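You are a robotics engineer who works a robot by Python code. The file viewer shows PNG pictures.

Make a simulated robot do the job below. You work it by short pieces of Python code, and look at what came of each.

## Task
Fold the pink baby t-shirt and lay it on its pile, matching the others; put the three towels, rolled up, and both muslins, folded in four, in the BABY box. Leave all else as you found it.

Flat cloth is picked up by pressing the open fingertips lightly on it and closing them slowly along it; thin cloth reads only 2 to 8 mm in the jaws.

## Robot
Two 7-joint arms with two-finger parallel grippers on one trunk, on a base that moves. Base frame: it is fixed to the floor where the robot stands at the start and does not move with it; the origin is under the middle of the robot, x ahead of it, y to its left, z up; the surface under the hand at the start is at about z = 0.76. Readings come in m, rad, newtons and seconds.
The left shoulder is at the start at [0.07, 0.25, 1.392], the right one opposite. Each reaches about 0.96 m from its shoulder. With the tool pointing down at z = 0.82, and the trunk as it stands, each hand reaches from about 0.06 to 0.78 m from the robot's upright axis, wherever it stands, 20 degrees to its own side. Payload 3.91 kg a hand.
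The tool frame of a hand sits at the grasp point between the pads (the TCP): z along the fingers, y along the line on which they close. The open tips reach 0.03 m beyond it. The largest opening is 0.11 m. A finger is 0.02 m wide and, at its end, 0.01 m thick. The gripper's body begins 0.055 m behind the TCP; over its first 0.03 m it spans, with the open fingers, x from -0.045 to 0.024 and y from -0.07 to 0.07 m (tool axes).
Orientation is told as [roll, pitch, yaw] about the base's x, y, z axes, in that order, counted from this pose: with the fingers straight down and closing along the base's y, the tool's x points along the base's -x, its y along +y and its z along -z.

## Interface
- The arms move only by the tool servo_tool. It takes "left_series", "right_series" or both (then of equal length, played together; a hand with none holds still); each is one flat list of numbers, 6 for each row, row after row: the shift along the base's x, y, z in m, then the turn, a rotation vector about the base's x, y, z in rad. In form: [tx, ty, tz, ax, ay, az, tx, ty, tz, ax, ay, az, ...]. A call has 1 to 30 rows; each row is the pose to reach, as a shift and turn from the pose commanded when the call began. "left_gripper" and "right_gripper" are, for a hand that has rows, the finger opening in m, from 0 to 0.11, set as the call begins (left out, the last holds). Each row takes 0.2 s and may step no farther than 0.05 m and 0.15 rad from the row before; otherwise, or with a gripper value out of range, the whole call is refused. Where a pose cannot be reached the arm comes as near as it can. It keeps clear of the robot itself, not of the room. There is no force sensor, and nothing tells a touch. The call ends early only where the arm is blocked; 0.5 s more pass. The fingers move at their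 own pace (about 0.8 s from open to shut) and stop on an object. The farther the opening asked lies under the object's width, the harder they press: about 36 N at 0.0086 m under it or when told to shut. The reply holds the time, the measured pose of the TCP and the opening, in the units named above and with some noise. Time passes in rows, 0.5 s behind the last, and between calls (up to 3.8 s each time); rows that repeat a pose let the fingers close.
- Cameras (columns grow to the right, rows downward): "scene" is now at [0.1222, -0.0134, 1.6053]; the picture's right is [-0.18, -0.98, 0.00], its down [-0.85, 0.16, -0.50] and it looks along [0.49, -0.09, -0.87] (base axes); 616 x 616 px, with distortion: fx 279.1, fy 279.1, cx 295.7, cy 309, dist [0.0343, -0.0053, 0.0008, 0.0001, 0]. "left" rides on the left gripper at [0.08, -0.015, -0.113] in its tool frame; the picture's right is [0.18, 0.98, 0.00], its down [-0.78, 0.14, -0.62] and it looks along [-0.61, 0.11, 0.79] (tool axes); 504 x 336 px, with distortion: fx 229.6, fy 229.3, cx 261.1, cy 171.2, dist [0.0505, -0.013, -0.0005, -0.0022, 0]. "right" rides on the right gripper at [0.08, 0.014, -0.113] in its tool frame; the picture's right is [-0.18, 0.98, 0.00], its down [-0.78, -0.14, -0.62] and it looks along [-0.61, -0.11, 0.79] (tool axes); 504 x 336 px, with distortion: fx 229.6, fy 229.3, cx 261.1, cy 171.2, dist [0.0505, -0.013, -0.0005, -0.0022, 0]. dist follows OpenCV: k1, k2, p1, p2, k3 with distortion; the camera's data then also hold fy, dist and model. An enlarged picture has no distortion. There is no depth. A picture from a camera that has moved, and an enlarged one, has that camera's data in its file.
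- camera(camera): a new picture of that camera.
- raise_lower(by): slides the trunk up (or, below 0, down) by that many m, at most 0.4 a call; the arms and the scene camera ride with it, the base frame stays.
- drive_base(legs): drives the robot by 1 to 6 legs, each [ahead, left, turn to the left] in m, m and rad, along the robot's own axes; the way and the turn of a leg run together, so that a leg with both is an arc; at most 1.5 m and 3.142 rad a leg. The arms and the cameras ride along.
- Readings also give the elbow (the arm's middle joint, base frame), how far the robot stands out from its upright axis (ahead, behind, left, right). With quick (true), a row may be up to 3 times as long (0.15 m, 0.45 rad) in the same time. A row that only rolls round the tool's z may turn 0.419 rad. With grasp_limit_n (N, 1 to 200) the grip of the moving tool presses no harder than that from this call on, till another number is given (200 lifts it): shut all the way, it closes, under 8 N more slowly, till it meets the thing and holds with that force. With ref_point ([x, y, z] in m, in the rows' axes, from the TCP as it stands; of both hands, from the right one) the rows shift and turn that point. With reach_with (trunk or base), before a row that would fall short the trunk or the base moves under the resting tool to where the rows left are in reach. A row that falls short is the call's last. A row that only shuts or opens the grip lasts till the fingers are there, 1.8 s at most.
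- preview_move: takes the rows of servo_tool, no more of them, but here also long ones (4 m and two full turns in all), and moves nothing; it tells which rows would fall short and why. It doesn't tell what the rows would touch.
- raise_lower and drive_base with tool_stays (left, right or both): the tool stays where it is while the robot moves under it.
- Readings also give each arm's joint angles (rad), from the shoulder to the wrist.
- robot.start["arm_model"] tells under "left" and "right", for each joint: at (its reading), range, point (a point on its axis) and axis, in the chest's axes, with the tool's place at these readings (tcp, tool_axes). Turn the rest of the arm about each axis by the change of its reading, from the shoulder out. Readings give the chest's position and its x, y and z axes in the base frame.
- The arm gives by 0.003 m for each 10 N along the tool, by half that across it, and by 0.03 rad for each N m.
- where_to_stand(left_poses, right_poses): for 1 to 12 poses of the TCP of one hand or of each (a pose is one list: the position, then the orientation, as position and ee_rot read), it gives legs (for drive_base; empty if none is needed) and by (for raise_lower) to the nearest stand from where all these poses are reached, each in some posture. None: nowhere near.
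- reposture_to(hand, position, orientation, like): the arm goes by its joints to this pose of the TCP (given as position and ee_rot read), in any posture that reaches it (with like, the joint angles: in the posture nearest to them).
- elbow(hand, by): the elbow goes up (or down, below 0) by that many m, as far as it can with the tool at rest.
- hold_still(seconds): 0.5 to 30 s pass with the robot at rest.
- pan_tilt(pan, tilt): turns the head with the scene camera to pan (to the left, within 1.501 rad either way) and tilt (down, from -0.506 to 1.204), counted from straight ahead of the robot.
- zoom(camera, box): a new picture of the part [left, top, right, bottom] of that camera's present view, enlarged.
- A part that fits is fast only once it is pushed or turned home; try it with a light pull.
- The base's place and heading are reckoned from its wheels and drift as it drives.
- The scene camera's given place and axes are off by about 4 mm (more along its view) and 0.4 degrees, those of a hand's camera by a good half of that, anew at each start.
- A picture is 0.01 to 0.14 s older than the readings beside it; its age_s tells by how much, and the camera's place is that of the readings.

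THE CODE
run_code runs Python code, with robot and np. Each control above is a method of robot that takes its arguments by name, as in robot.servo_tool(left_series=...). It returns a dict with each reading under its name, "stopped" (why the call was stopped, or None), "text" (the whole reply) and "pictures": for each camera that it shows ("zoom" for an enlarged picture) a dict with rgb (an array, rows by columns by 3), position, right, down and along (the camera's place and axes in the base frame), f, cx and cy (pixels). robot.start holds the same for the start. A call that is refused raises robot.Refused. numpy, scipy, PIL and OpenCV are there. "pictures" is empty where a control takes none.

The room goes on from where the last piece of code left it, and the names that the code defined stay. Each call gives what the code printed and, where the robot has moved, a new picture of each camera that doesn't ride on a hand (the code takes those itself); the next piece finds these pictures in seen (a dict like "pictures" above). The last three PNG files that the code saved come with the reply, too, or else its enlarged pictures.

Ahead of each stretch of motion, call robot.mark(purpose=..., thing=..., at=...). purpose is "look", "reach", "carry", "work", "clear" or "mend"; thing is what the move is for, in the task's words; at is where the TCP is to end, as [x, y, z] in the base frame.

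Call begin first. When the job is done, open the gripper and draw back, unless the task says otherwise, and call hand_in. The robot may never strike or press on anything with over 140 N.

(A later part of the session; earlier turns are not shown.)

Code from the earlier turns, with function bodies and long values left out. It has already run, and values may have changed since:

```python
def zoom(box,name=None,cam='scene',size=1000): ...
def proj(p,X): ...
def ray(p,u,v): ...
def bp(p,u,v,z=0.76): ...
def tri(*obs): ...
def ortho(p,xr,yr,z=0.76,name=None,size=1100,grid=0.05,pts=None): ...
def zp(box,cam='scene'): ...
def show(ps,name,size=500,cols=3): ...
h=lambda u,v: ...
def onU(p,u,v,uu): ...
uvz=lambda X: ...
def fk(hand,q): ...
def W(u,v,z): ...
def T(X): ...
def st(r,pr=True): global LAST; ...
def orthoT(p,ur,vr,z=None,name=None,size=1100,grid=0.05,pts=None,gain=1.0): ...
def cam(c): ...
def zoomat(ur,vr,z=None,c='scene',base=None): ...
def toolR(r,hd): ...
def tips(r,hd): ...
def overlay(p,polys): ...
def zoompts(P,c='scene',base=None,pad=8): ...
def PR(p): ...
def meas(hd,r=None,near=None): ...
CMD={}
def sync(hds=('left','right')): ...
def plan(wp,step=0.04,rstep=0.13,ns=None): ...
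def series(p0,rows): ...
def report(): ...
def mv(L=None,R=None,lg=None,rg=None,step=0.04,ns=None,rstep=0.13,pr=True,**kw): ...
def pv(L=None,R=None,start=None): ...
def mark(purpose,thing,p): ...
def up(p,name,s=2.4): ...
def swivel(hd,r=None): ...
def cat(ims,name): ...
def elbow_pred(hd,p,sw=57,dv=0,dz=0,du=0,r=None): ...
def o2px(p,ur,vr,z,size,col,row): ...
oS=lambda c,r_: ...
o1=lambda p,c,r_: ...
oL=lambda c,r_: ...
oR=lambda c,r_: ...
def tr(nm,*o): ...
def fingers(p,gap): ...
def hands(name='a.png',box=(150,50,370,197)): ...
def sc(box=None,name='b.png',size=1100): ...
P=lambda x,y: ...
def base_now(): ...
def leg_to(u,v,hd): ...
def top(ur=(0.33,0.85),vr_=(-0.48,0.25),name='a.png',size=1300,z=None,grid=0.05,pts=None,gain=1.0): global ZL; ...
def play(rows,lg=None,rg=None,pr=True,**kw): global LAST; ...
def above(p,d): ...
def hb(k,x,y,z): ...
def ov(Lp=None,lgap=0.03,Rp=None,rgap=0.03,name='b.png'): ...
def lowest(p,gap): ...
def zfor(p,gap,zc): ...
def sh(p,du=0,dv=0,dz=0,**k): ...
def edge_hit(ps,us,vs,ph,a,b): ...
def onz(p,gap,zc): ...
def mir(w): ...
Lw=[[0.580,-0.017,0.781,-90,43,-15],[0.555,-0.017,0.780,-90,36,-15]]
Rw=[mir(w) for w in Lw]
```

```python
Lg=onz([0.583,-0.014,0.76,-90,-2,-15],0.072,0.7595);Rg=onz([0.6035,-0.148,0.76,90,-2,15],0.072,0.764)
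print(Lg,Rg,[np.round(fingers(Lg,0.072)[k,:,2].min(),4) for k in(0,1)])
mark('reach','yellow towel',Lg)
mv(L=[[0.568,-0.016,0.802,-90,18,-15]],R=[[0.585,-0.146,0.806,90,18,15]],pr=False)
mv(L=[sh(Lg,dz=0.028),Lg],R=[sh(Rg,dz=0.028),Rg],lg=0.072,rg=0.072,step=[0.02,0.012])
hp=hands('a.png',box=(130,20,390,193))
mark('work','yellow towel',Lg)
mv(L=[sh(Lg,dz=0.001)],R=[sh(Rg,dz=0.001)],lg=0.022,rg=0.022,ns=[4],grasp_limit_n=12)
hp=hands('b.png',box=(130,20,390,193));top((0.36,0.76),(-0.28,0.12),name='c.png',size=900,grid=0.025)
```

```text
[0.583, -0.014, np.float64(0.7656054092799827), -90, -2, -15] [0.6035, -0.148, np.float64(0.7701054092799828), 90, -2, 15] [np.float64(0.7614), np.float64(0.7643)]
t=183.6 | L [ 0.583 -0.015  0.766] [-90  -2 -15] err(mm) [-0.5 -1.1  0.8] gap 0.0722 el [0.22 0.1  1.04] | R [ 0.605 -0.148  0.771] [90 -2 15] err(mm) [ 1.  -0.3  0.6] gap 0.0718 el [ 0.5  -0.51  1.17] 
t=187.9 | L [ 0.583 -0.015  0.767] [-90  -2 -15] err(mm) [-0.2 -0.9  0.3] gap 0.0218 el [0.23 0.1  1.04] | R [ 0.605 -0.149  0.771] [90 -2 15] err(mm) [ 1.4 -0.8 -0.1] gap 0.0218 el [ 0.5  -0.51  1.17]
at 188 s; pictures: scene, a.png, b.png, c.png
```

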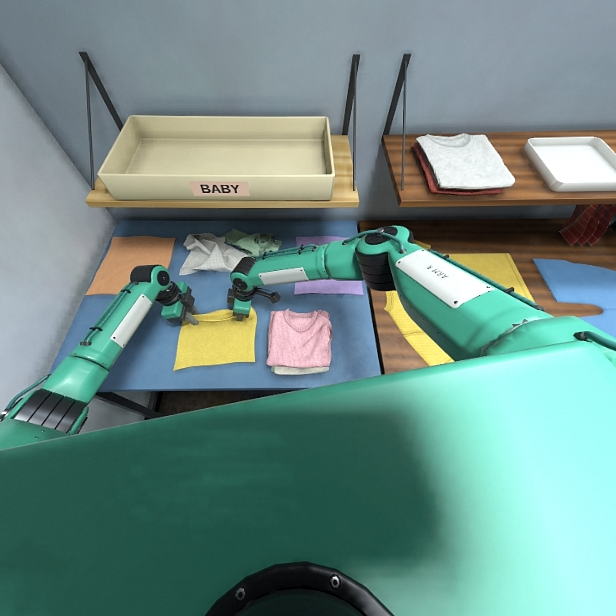

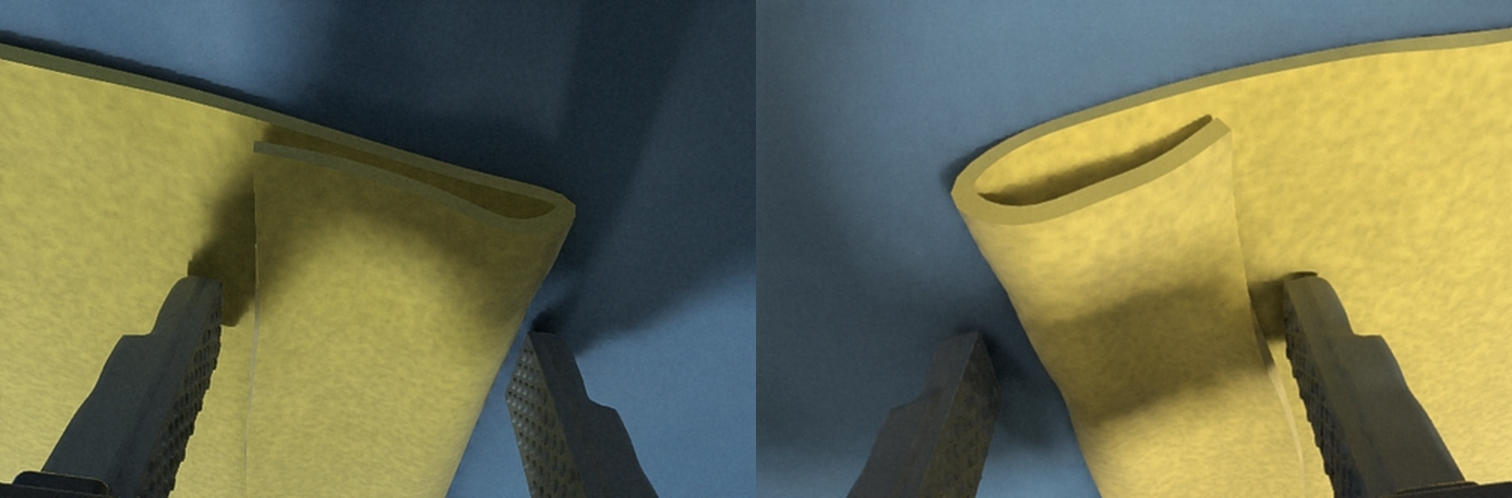

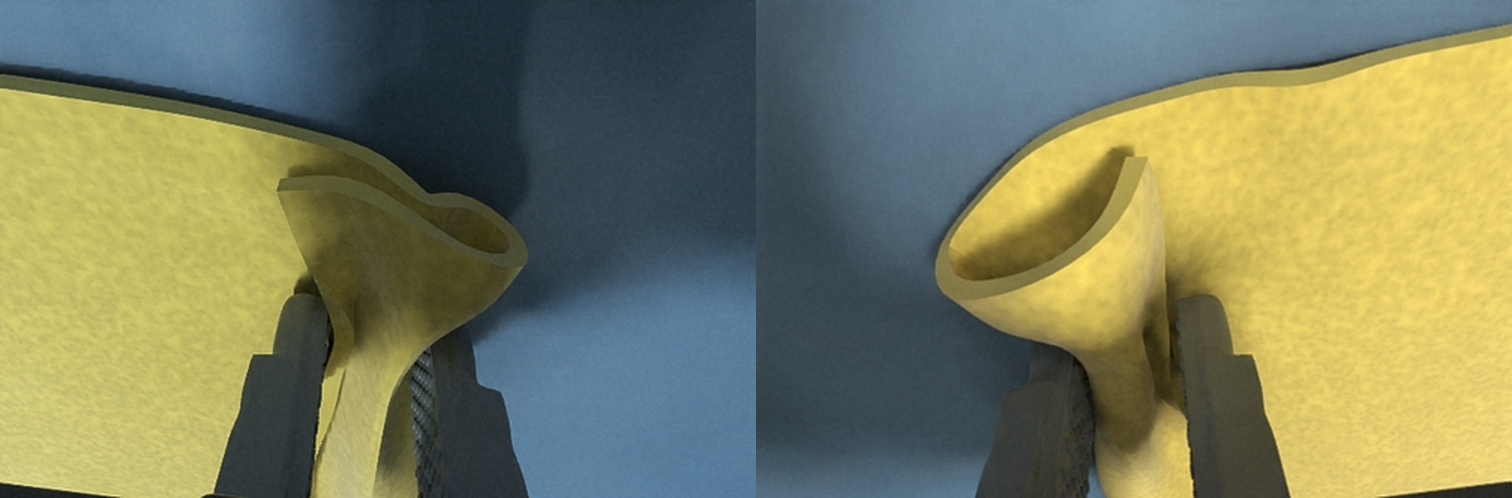

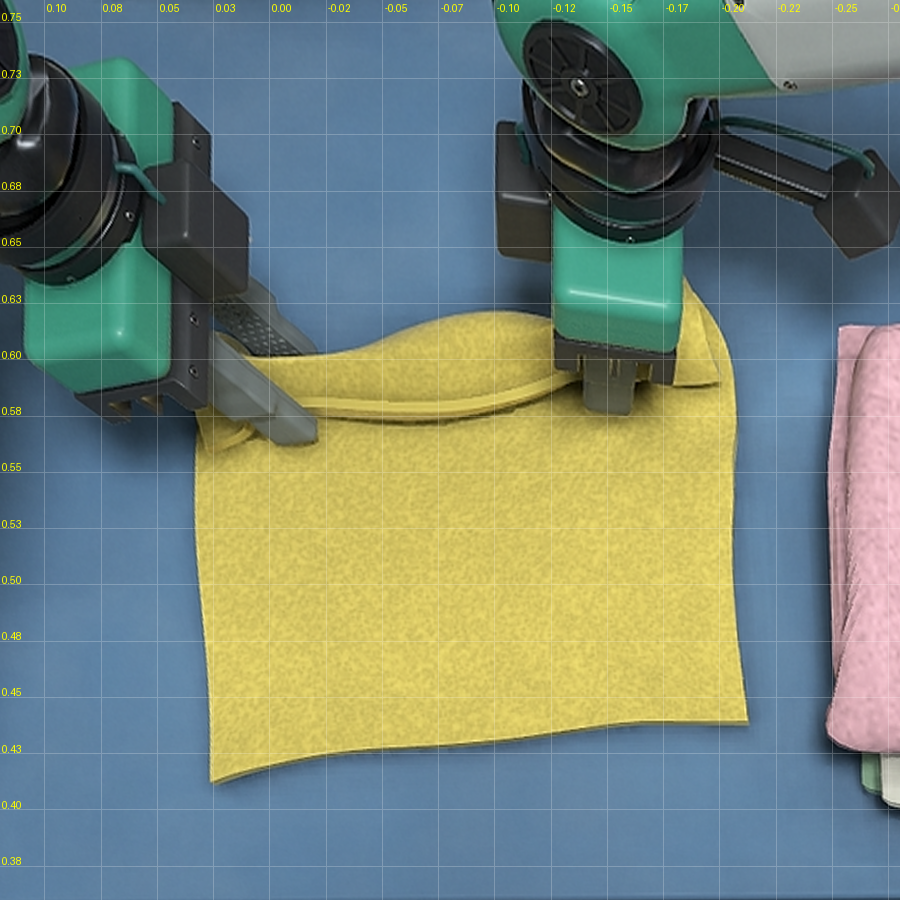

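```python
mark('work','yellow towel',[0.575,-0.014,0.782,-90,48,-15])
mv(L=[sh(Lg,dz=0.003)],R=[sh(Rg,dz=0.003)],lg=0,rg=0,ns=[2],grasp_limit_n=10)
Lw=[[0.593,-0.014,0.780,-90,14,-15],[0.592,-0.014,0.788,-90,32,-15],[0.578,-0.014,0.783,-90,50,-15]]
Rw=[[0.603,-0.148,0.785,90,14,15],[0.600,-0.148,0.793,90,32,15],[0.586,-0.148,0.788,90,50,15]]
mv(L=Lw,R=Rw,step=0.02,rstep=0.12)
hp=hands('b.png',box=(130,20,390,193));top((0.36,0.76),(-0.28,0.12),name='c.png',size=900,grid=0.025)
```

```text
t=189.0 | L [ 0.583 -0.014  0.77 ] [-90  -2 -15] err(mm) [ 0.  -0.2  1.2] gap 0.0122 el [0.23 0.1  1.04] | R [ 0.605 -0.148  0.773] [90 -2 15] err(mm) [ 1.3 -0.   0. ] gap 0.0152 el [ 0.5  -0.51  1.17] 
t=191.3 | L [ 0.578 -0.015  0.785] [-90  50 -15] err(mm) [-0.2 -0.7  2. ] gap 0.0081 el [0.06 0.11 1.  ] | R [ 0.587 -0.148  0.788] [90 50 15] err(mm) [ 0.6 -0.3  0.1] gap 0.0133 el [ 0.48 -0.49  1.15]
at 191 s; pictures: scene, b.png, c.png
```

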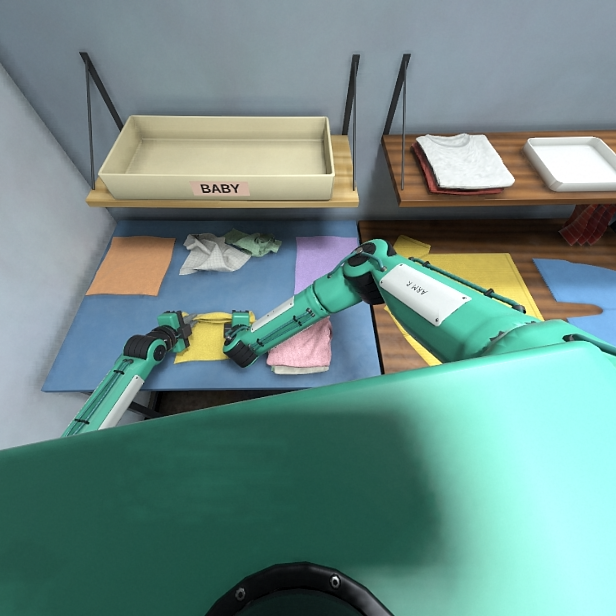

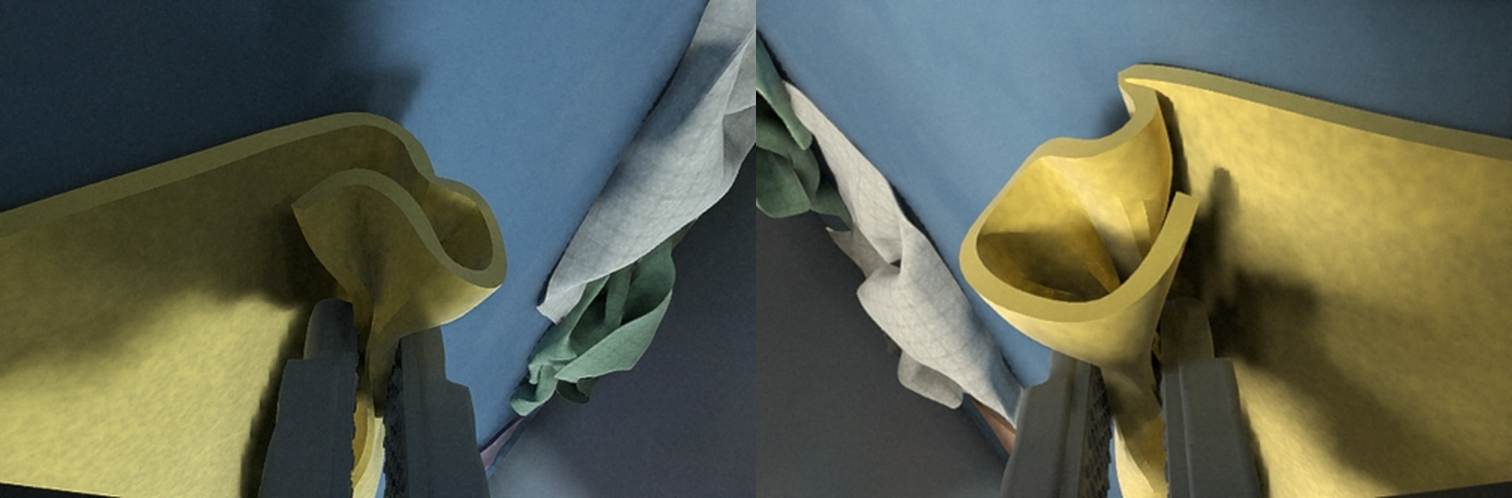

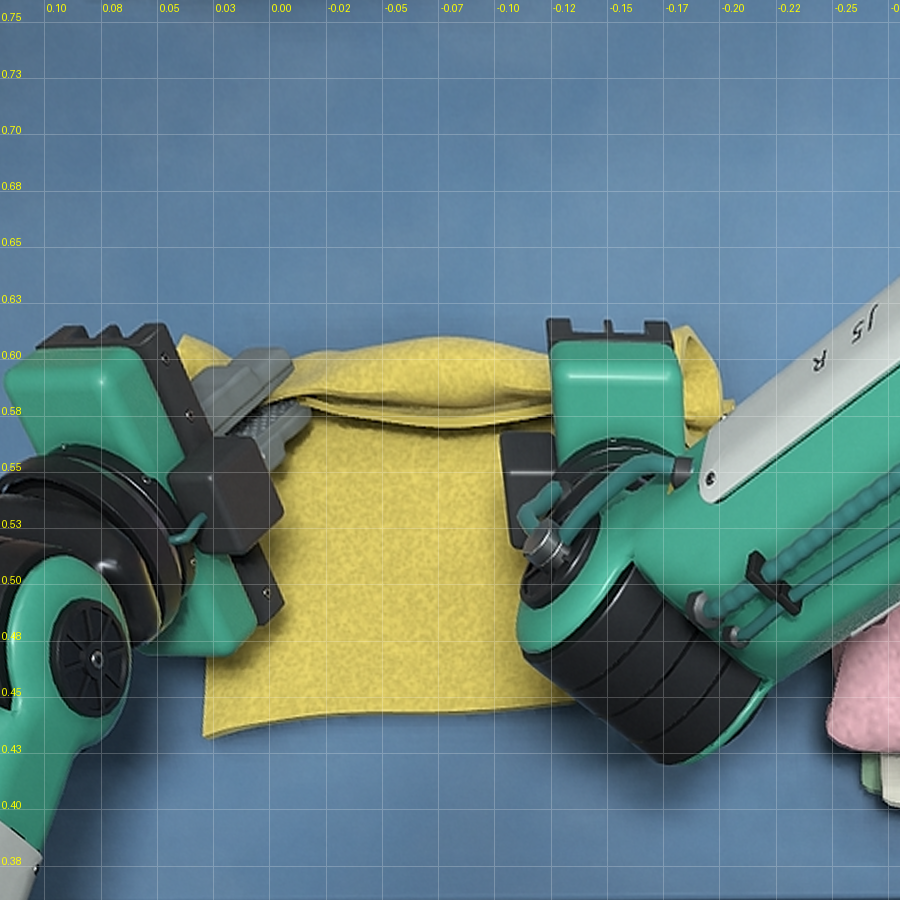

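```python
Lw=[[0.567,-0.012,0.793,-90,54,-15],[0.548,-0.012,0.785,-90,52,-15]]
Rw=[[0.576,-0.150,0.798,90,54,15],[0.557,-0.150,0.79,90,52,15]]
mark('work','yellow towel',Lw[-1])
mv(L=Lw,R=Rw,step=0.01,rstep=0.12)
hp=hands('b.png',box=(130,20,390,193));top((0.36,0.76),(-0.28,0.12),name='c.png',size=900,grid=0.025)
```

```text
t=192.5 | L [ 0.548 -0.014  0.786] [-90  52 -15] err(mm) [ 0.4 -2.   1.4] gap 0.0081 el [0.03 0.11 1.01] | R [ 0.558 -0.149  0.791] [90 52 16] err(mm) [0.7 1.3 1. ] gap 0.0133 el [ 0.48 -0.48  1.14]
at 193 s; pictures: scene, b.png, c.png
```

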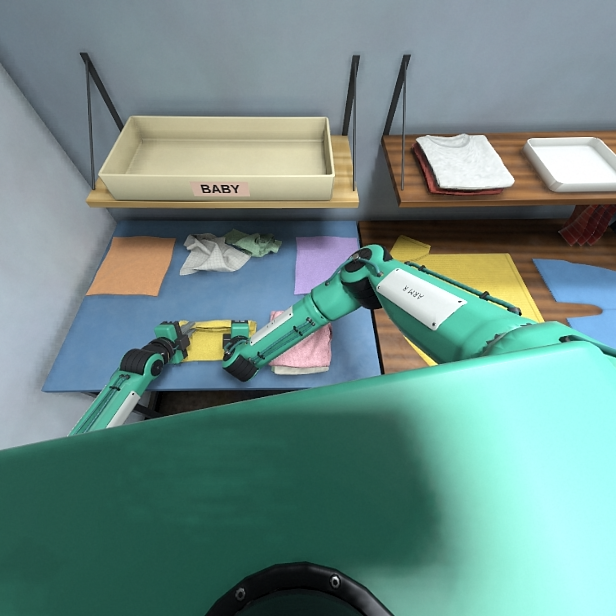

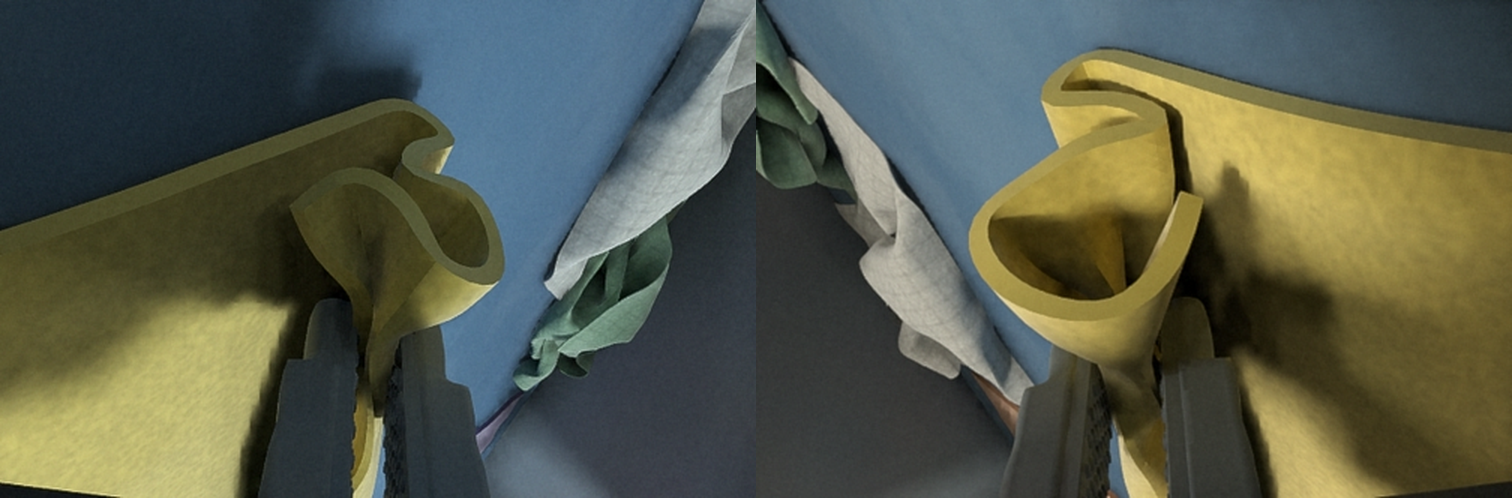

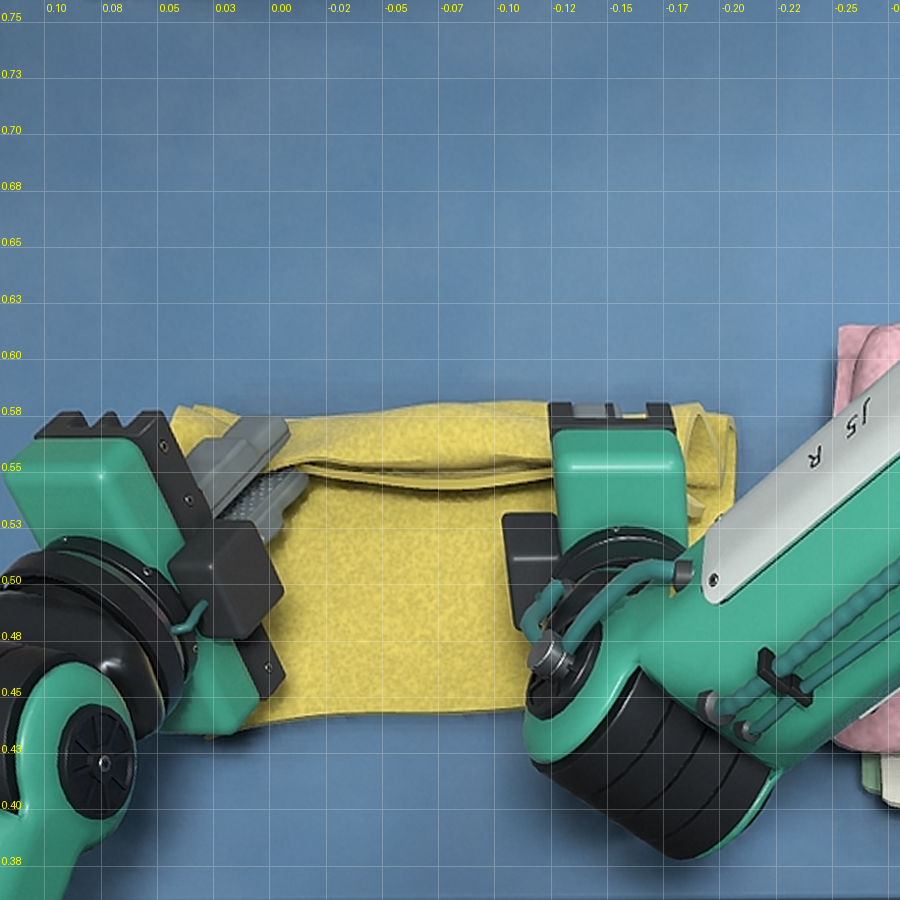

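```python
Lw=[[0.572,-0.014,0.788,-90,32,-15],[0.596,-0.014,0.778,-90,10,-15],[0.607,-0.014,0.771,-90,-8,-15]]
Rw=[[0.581,-0.148,0.793,90,32,15],[0.607,-0.148,0.783,90,10,15],[0.620,-0.148,0.776,90,-8,15]]
mark('mend','yellow towel',Lw[-1])
mv(L=Lw,R=Rw,step=0.015,pr=False)
Lw=[[0.610,-0.014,0.775,-90,-8,-15],[0.618,-0.008,0.80,-90,-5,-13],[0.595,0.022,0.81,-90,0,-8]]
Rw=[[0.623,-0.148,0.78,90,-8,15],[0.631,-0.155,0.805,90,-5,13],[0.608,-0.186,0.815,90,0,8]]
mv(L=Lw,R=Rw,lg=0.05,rg=0.05,ns=[3,None,None],step=0.018,grasp_limit_n=20)
hp=hands('b.png',box=(130,20,390,193));top((0.36,0.76),(-0.28,0.12),name='c.png',size=900,grid=0.025)
```

```text
t=198.2 | L [0.594 0.021 0.812] [-90   0  -8] err(mm) [-0.9 -0.6  1.6] gap 0.0496 el [0.23 0.12 1.06] | R [ 0.609 -0.187  0.816] [90  0  8] err(mm) [ 0.8 -0.8  0.7] gap 0.0500 el [ 0.52 -0.53  1.22]
at 198 s; pictures: scene, b.png, c.png
```

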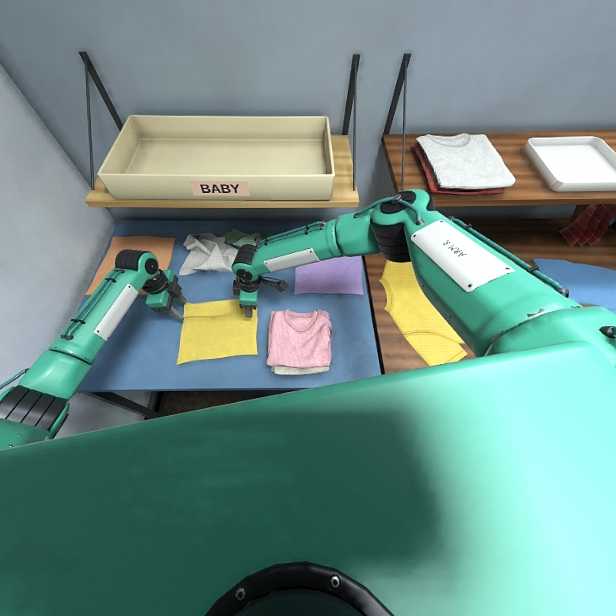

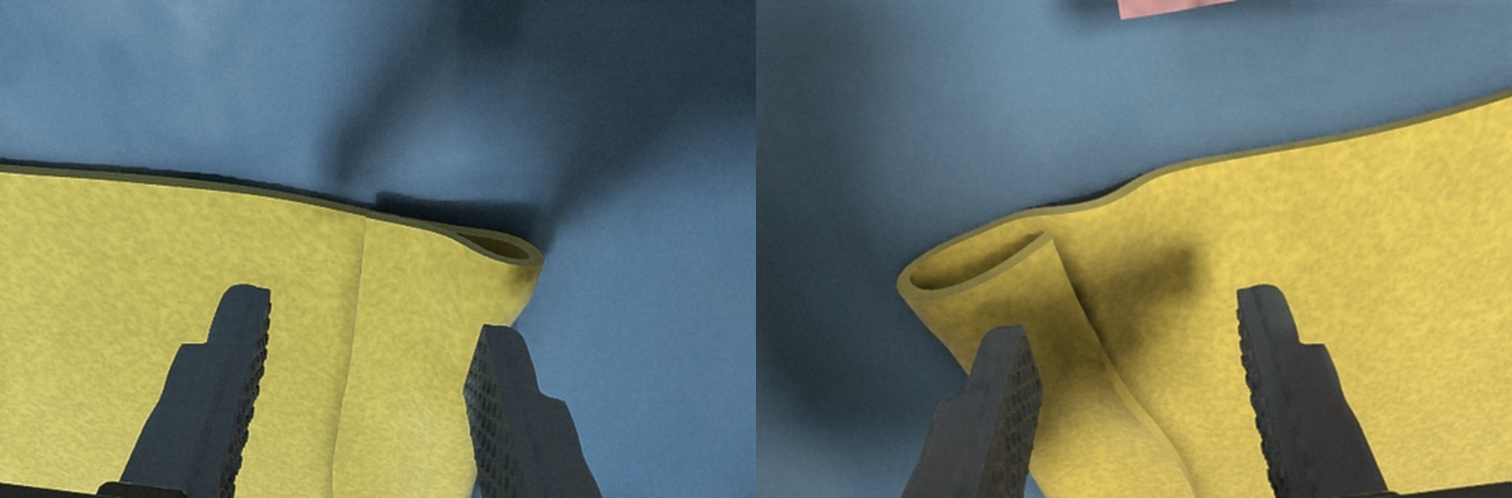

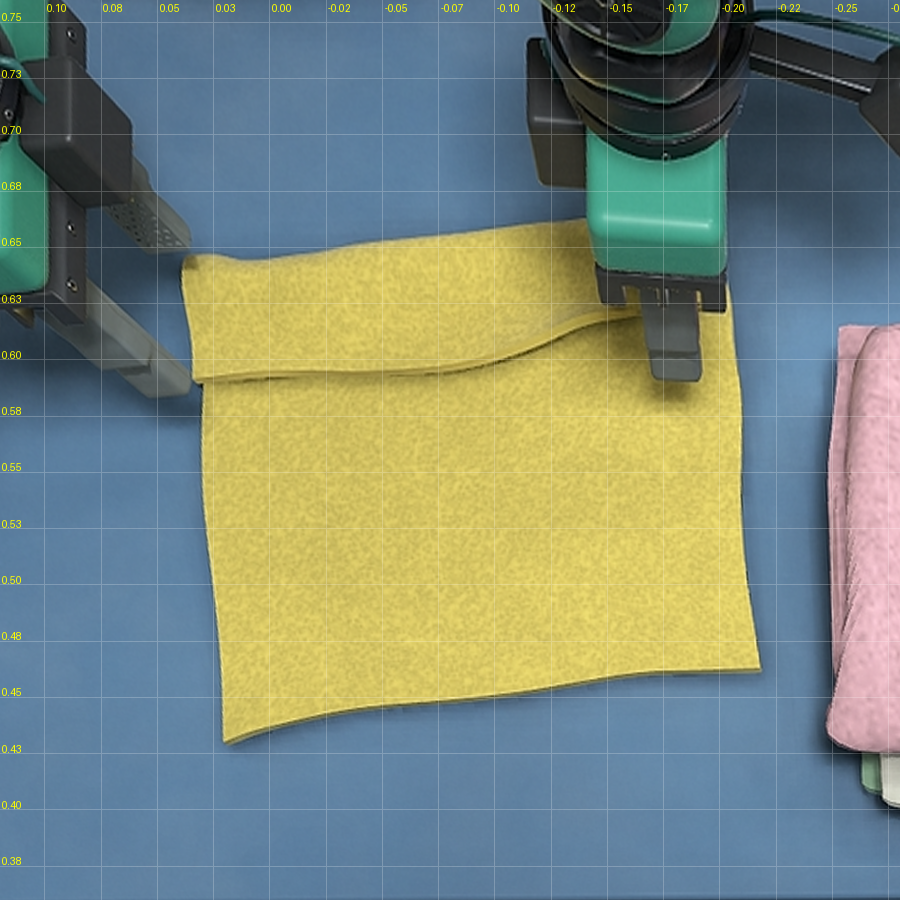

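```python
for q in((365,222,0.767),(355,300,0.767),(542,262,0.768),(515,322,0.768)):print(q,np.round(hb(0,*q),3))
for q in((1052,240,0.772),(1080,305,0.772),(898,285,0.773),(940,340,0.773)):print(q,np.round(hb(1,*q),3))
```

```text
(365, 222, 0.767) [0.588 0.029 0.767]
(355, 300, 0.767) [0.589 0.003 0.767]
(542, 262, 0.768) [0.64  0.027 0.768]
(515, 322, 0.768) [0.639 0.005 0.768]
(1052, 240, 0.772) [ 0.631 -0.193  0.772]
(1080, 305, 0.772) [ 0.628 -0.171  0.772]
(898, 285, 0.773) [ 0.679 -0.188  0.773]
(940, 340, 0.773) [ 0.674 -0.167  0.773]
at 198 s; pictures: none, as the robot has not moved
```

```python
def fz(p,gap):
    q=list(p)+[0]*(6-len(p));f=fingers(q,gap)+0.002*PR(q)[1].apply([0,0,-1]);k=int(T(f[0].mean(0))[0]>T(f[1].mean(0))[0])
    return f[k,:,2].min(),f[1-k,:,2].min()   # near, far
def nearz(p,gap,zc):
    q=list(p)+[0]*(6-len(p));q[2]+=zc-fz(q,gap)[0];return q
Lg=nearz([0.6145,0.019,0.76,-86,-3,-6],0.068,0.7637);Rg=nearz([0.653,-0.181,0.76,98,-3,6],0.068,0.7695)
print(fz(Lg,0.068),fz(Rg,0.068))
t=pv(L=[Lg],R=[Rg])
mark('reach','yellow towel',Lg)
if 'every' in t:
    mv(L=[sh(Lg,dz=0.024),Lg],R=[sh(Rg,dz=0.024),Rg],lg=0.068,rg=0.068,step=[0.025,0.012])
    hp=hands('a.png',box=(130,50,390,223))
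    mark('work','yellow towel',Lg)
    L2=nearz(Lg,0.02,0.7637);R2=nearz(Rg,0.02,0.7695)
    mv(L=[L2],R=[R2],lg=0.02,rg=0.02,ns=[4],grasp_limit_n=20)
    hp=hands('b.png',box=(130,50,390,223));top((0.36,0.76),(-0.28,0.12),name='c.png',size=900,grid=0.025)
```

```text
(np.float64(0.7637), np.float64(0.7590666997672969)) (np.float64(0.7695), np.float64(0.7665990990427711))
every row is in reach
t=199.5 | L [0.613 0.018 0.766] [-86  -3  -6] err(mm) [-1.5 -0.6  1.5] gap 0.0677 el [0.26 0.09 1.06] | R [ 0.653 -0.181  0.772] [98 -3  6] err(mm) [0.4 0.  0.7] gap 0.0681 el [ 0.5  -0.48  1.18] 
t=202.4 | L [0.614 0.018 0.767] [-86  -3  -6] err(mm) [-0.7 -0.5  1.2] gap 0.0200 el [0.26 0.09 1.06] | R [ 0.654 -0.181  0.772] [98 -3  6] err(mm) [0.5 0.2 0.3] gap 0.0200 el [ 0.5  -0.48  1.18]
at 202 s; pictures: scene, a.png, b.png, c.png
```

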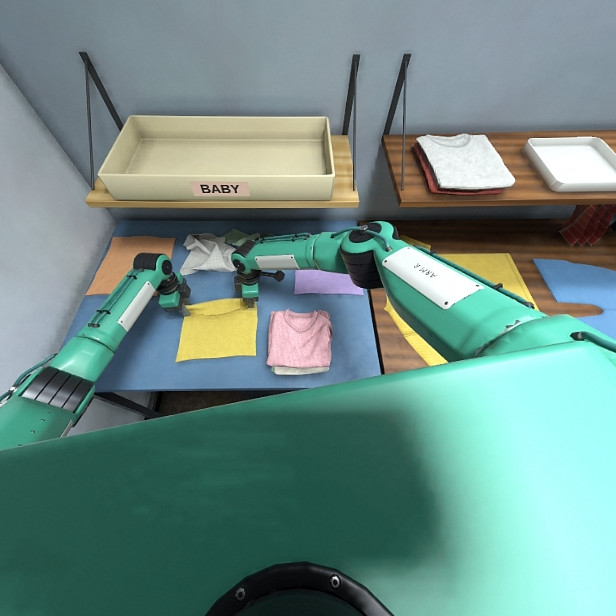

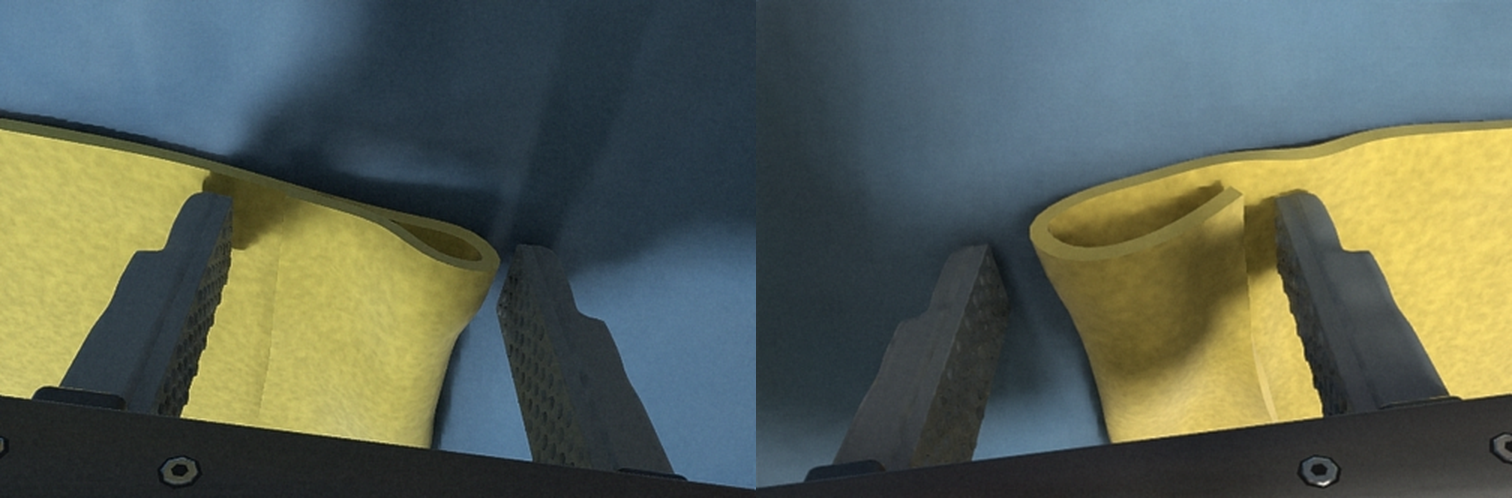

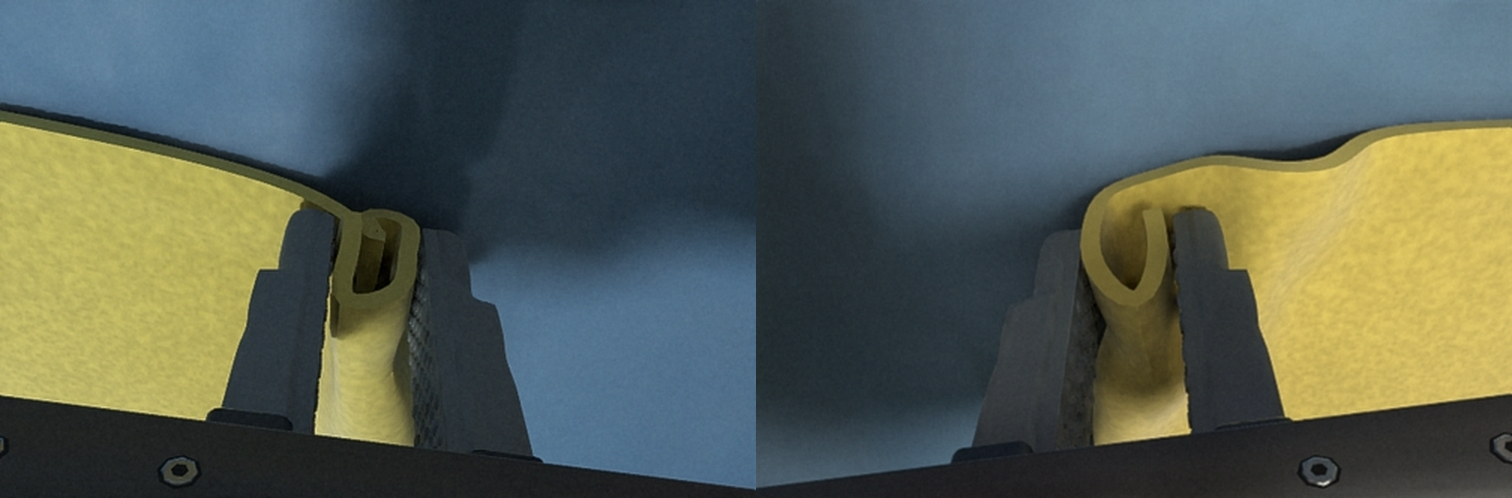

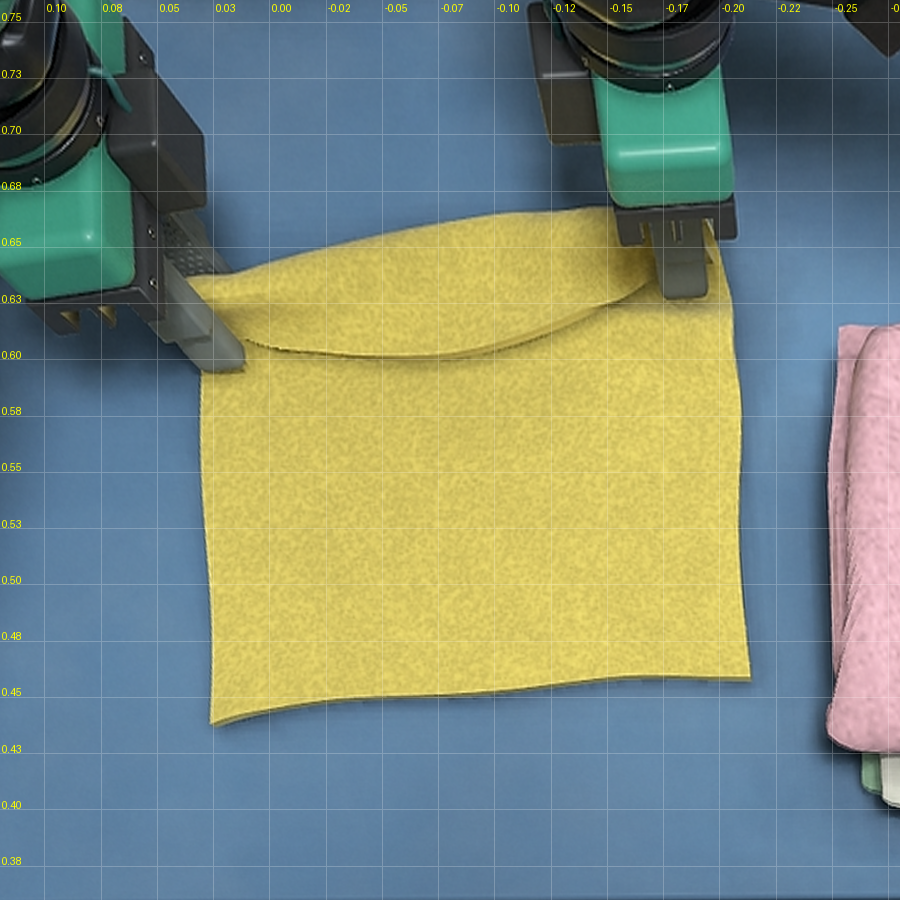

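```python
mark('work','yellow towel',[0.598,0.021,0.782,-90,50,-6])
mv(L=[L2],R=[R2],lg=0,rg=0,ns=[2],grasp_limit_n=20)
Lw=[[0.617,0.020,0.782,-88,12,-6],[0.617,0.021,0.797,-90,32,-6],[0.608,0.022,0.793,-90,48,-6],[0.596,0.022,0.783,-90,52,-6]]
Rw=[[0.645,-0.182,0.787,95,12,6],[0.630,-0.183,0.802,92,32,6],[0.618,-0.184,0.798,90,48,6],[0.605,-0.184,0.788,90,52,6]]
mv(L=Lw,R=Rw,step=0.014,rstep=0.12)
hp=hands('b.png',box=(130,50,390,223));top((0.36,0.76),(-0.28,0.12),name='c.png',size=900,grid=0.025)
```

```text
t=204.2 | L [0.613 0.019 0.768] [-86  -3  -6] err(mm) [-1.1 -0.3  2.3] gap 0.0070 el [0.26 0.09 1.06] | R [ 0.653 -0.181  0.773] [98 -3  6] err(mm) [0.2 0.2 0.9] gap 0.0052 el [ 0.5  -0.48  1.18] 
t=207.7 | L [0.596 0.022 0.784] [-90  52  -6] err(mm) [ 0.2 -0.3  0.7] gap 0.0067 el [0.07 0.12 1.01] | R [ 0.606 -0.185  0.788] [90 52  6] err(mm) [ 0.9 -0.6  0.3] gap 0.0052 el [ 0.49 -0.49  1.15]
at 208 s; pictures: scene, b.png, c.png
```

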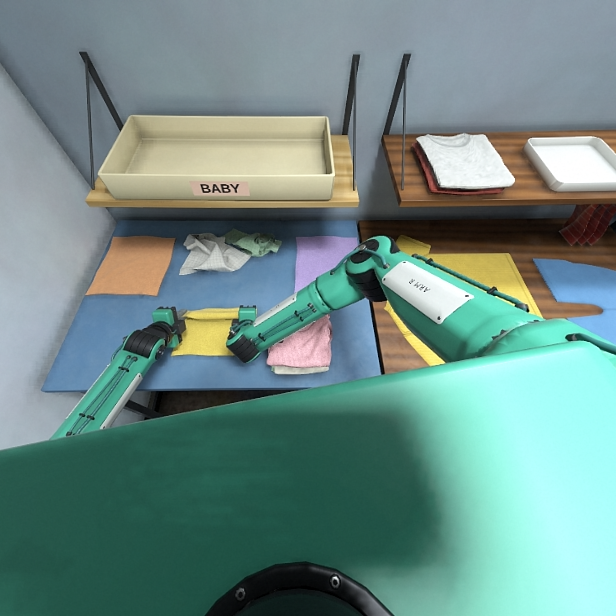

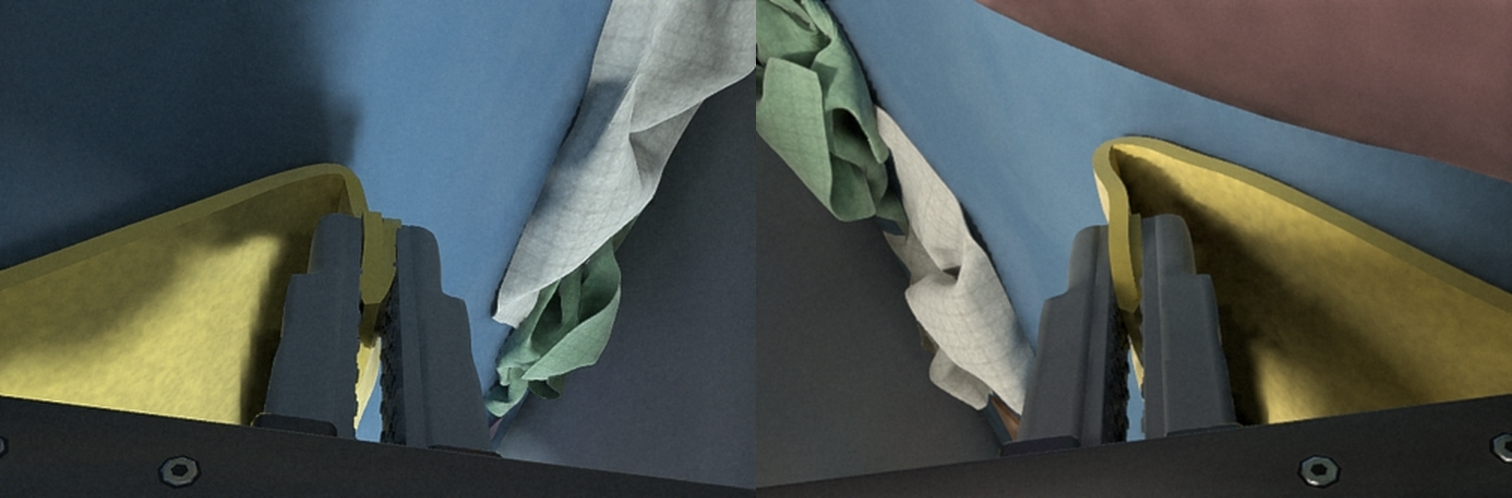

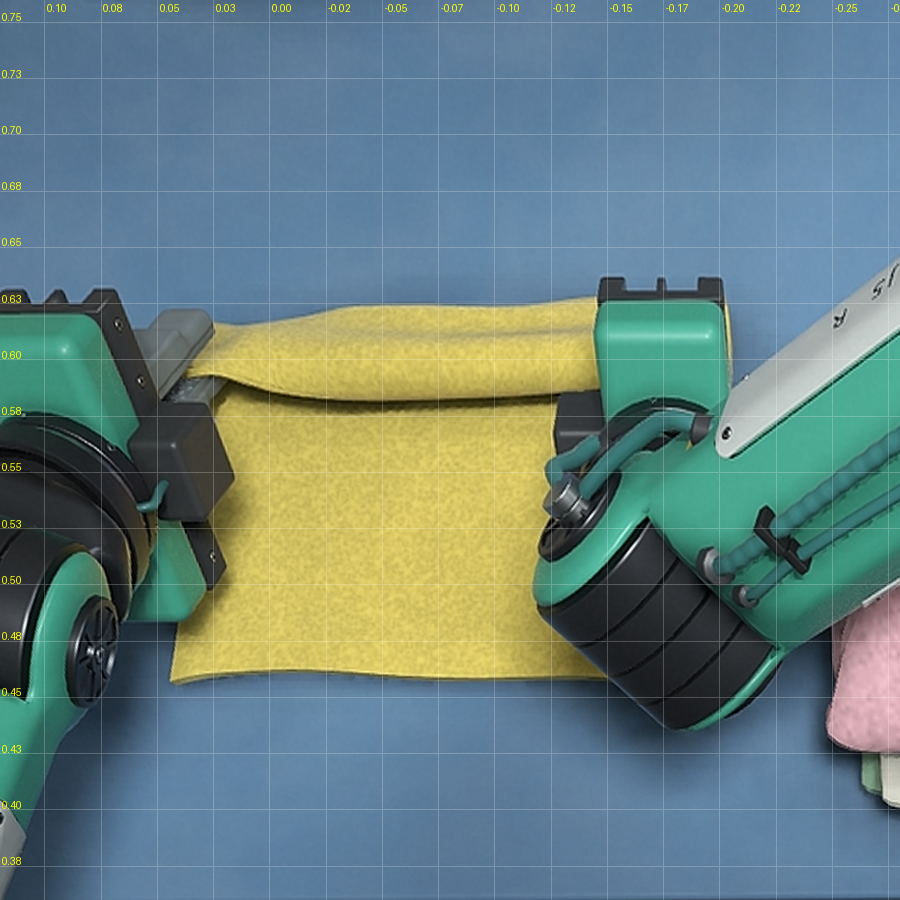

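```python
report()
print(CMD)
top((0.36,0.86),(-0.30,0.20),name='t.png')
hp=hands('h.png')
```

```text
t=207.7 | L [0.596 0.022 0.784] [-90  52  -6] err(mm) [ 0.2 -0.3  0.7] gap 0.0067 el [0.07 0.12 1.01] | R [ 0.606 -0.185  0.788] [90 52  6] err(mm) [ 0.9 -0.6  0.3] gap 0.0052 el [ 0.49 -0.49  1.15] 
{'left': array([ 5.96e-01,  2.20e-02,  7.83e-01, -9.00e+01,  5.20e+01, -6.00e+00]), 'right': array([ 0.605, -0.184,  0.788, 90.   , 52.   ,  6.   ])}
at 208 s; pictures: t.png, h.png
```

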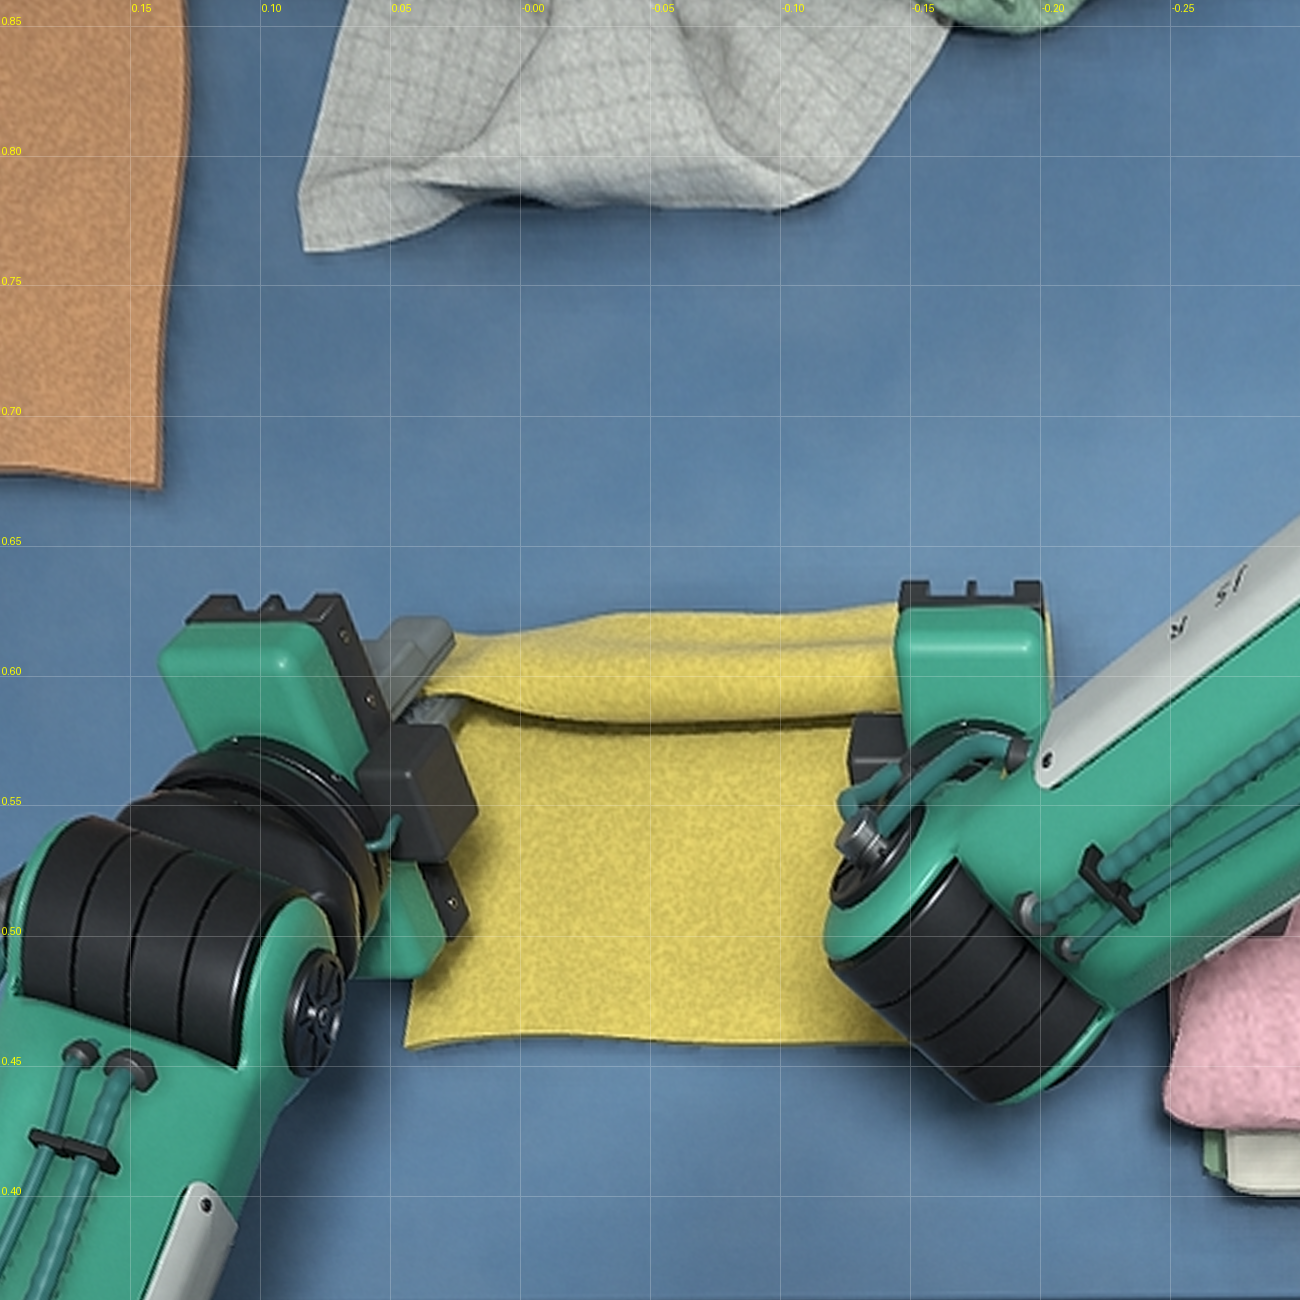

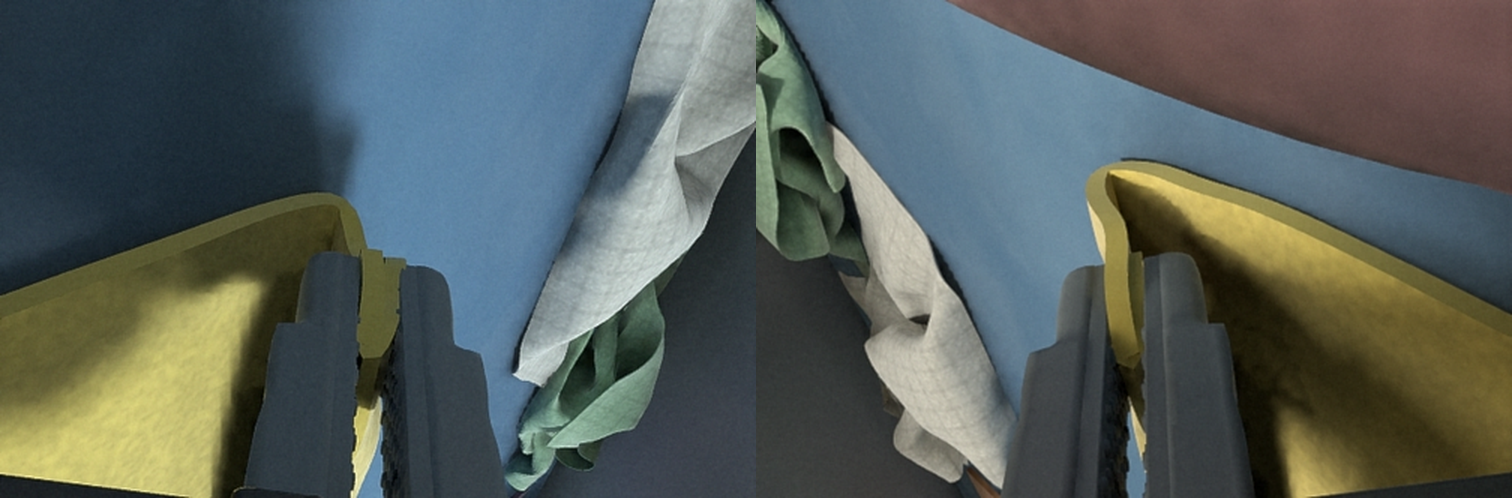

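```python
L0=CMD['left'].copy(); R0=CMD['right'].copy()
L1=sh(L0,du=-0.012,dz=-0.005,tu=45); R1=sh(R0,du=-0.012,dz=-0.005,tu=45)
mark('work','yellow towel',L1)
mv(L=[L1],R=[R1],ns=2)
L2=sh(L1,du=-0.012,dz=0.003,tu=42); R2=sh(R1,du=-0.012,dz=0.003,tu=42)
L3=sh(L1,du=-0.028,dz=0.004,tu=36); R3=sh(R1,du=-0.028,dz=0.004,tu=36)
mv(L=[L2,L3],R=[R2,R3],lg=0.018,rg=0.018,step=0.01)
top((0.40,0.75),(-0.26,0.09),name='t.png')
hp=hands('h.png')
```

```text
Traceback (most recent call last):
  File "code84", line 4, in <module>
    mv(L=[L1],R=[R1],ns=2)
    ~~^^^^^^^^^^^^^^^^^^^^
  File "code11", line 72, in mv
    return play(plan(wp,step,rstep,ns),lg,rg,pr,**kw)
                ~~~~^^^^^^^^^^^^^^^^^^
  File "code11", line 29, in plan
    n.append(int(np.ceil(m-0.05)) if not(ns and ns[k]) else ns[k])
                                                ~~^^^
TypeError: 'int' object is not subscriptable
at 208 s; pictures: none, as the robot has not moved
```

```python
mv(L=[L1],R=[R1],ns=[2])
L2=sh(L1,du=-0.012,dz=0.003,tu=42); R2=sh(R1,du=-0.012,dz=0.003,tu=42)
L3=sh(L1,du=-0.028,dz=0.004,tu=36); R3=sh(R1,du=-0.028,dz=0.004,tu=36)
mv(L=[L2,L3],R=[R2,R3],lg=0.018,rg=0.018,step=0.01)
top((0.40,0.75),(-0.26,0.09),name='t.png')
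hp=hands('h.png')
```

```text
t=208.6 | L [0.584 0.021 0.78 ] [-90  45  -6] err(mm) [-0.3 -0.7  1.7] gap 0.0067 el [0.08 0.13 1.02] | R [ 0.594 -0.185  0.783] [90 45  6] err(mm) [ 0.8 -0.7 -0.1] gap 0.0052 el [ 0.49 -0.5   1.16] 
t=209.9 | L [0.555 0.023 0.783] [-90  36  -6] err(mm) [-0.7  0.5  1.4] gap 0.0178 el [0.07 0.15 1.03] | R [ 0.565 -0.185  0.787] [90 36  6] err(mm) [ 0.4 -0.9  0.3] gap 0.0181 el [ 0.5  -0.51  1.17]
at 210 s; pictures: scene, t.png, h.png
```

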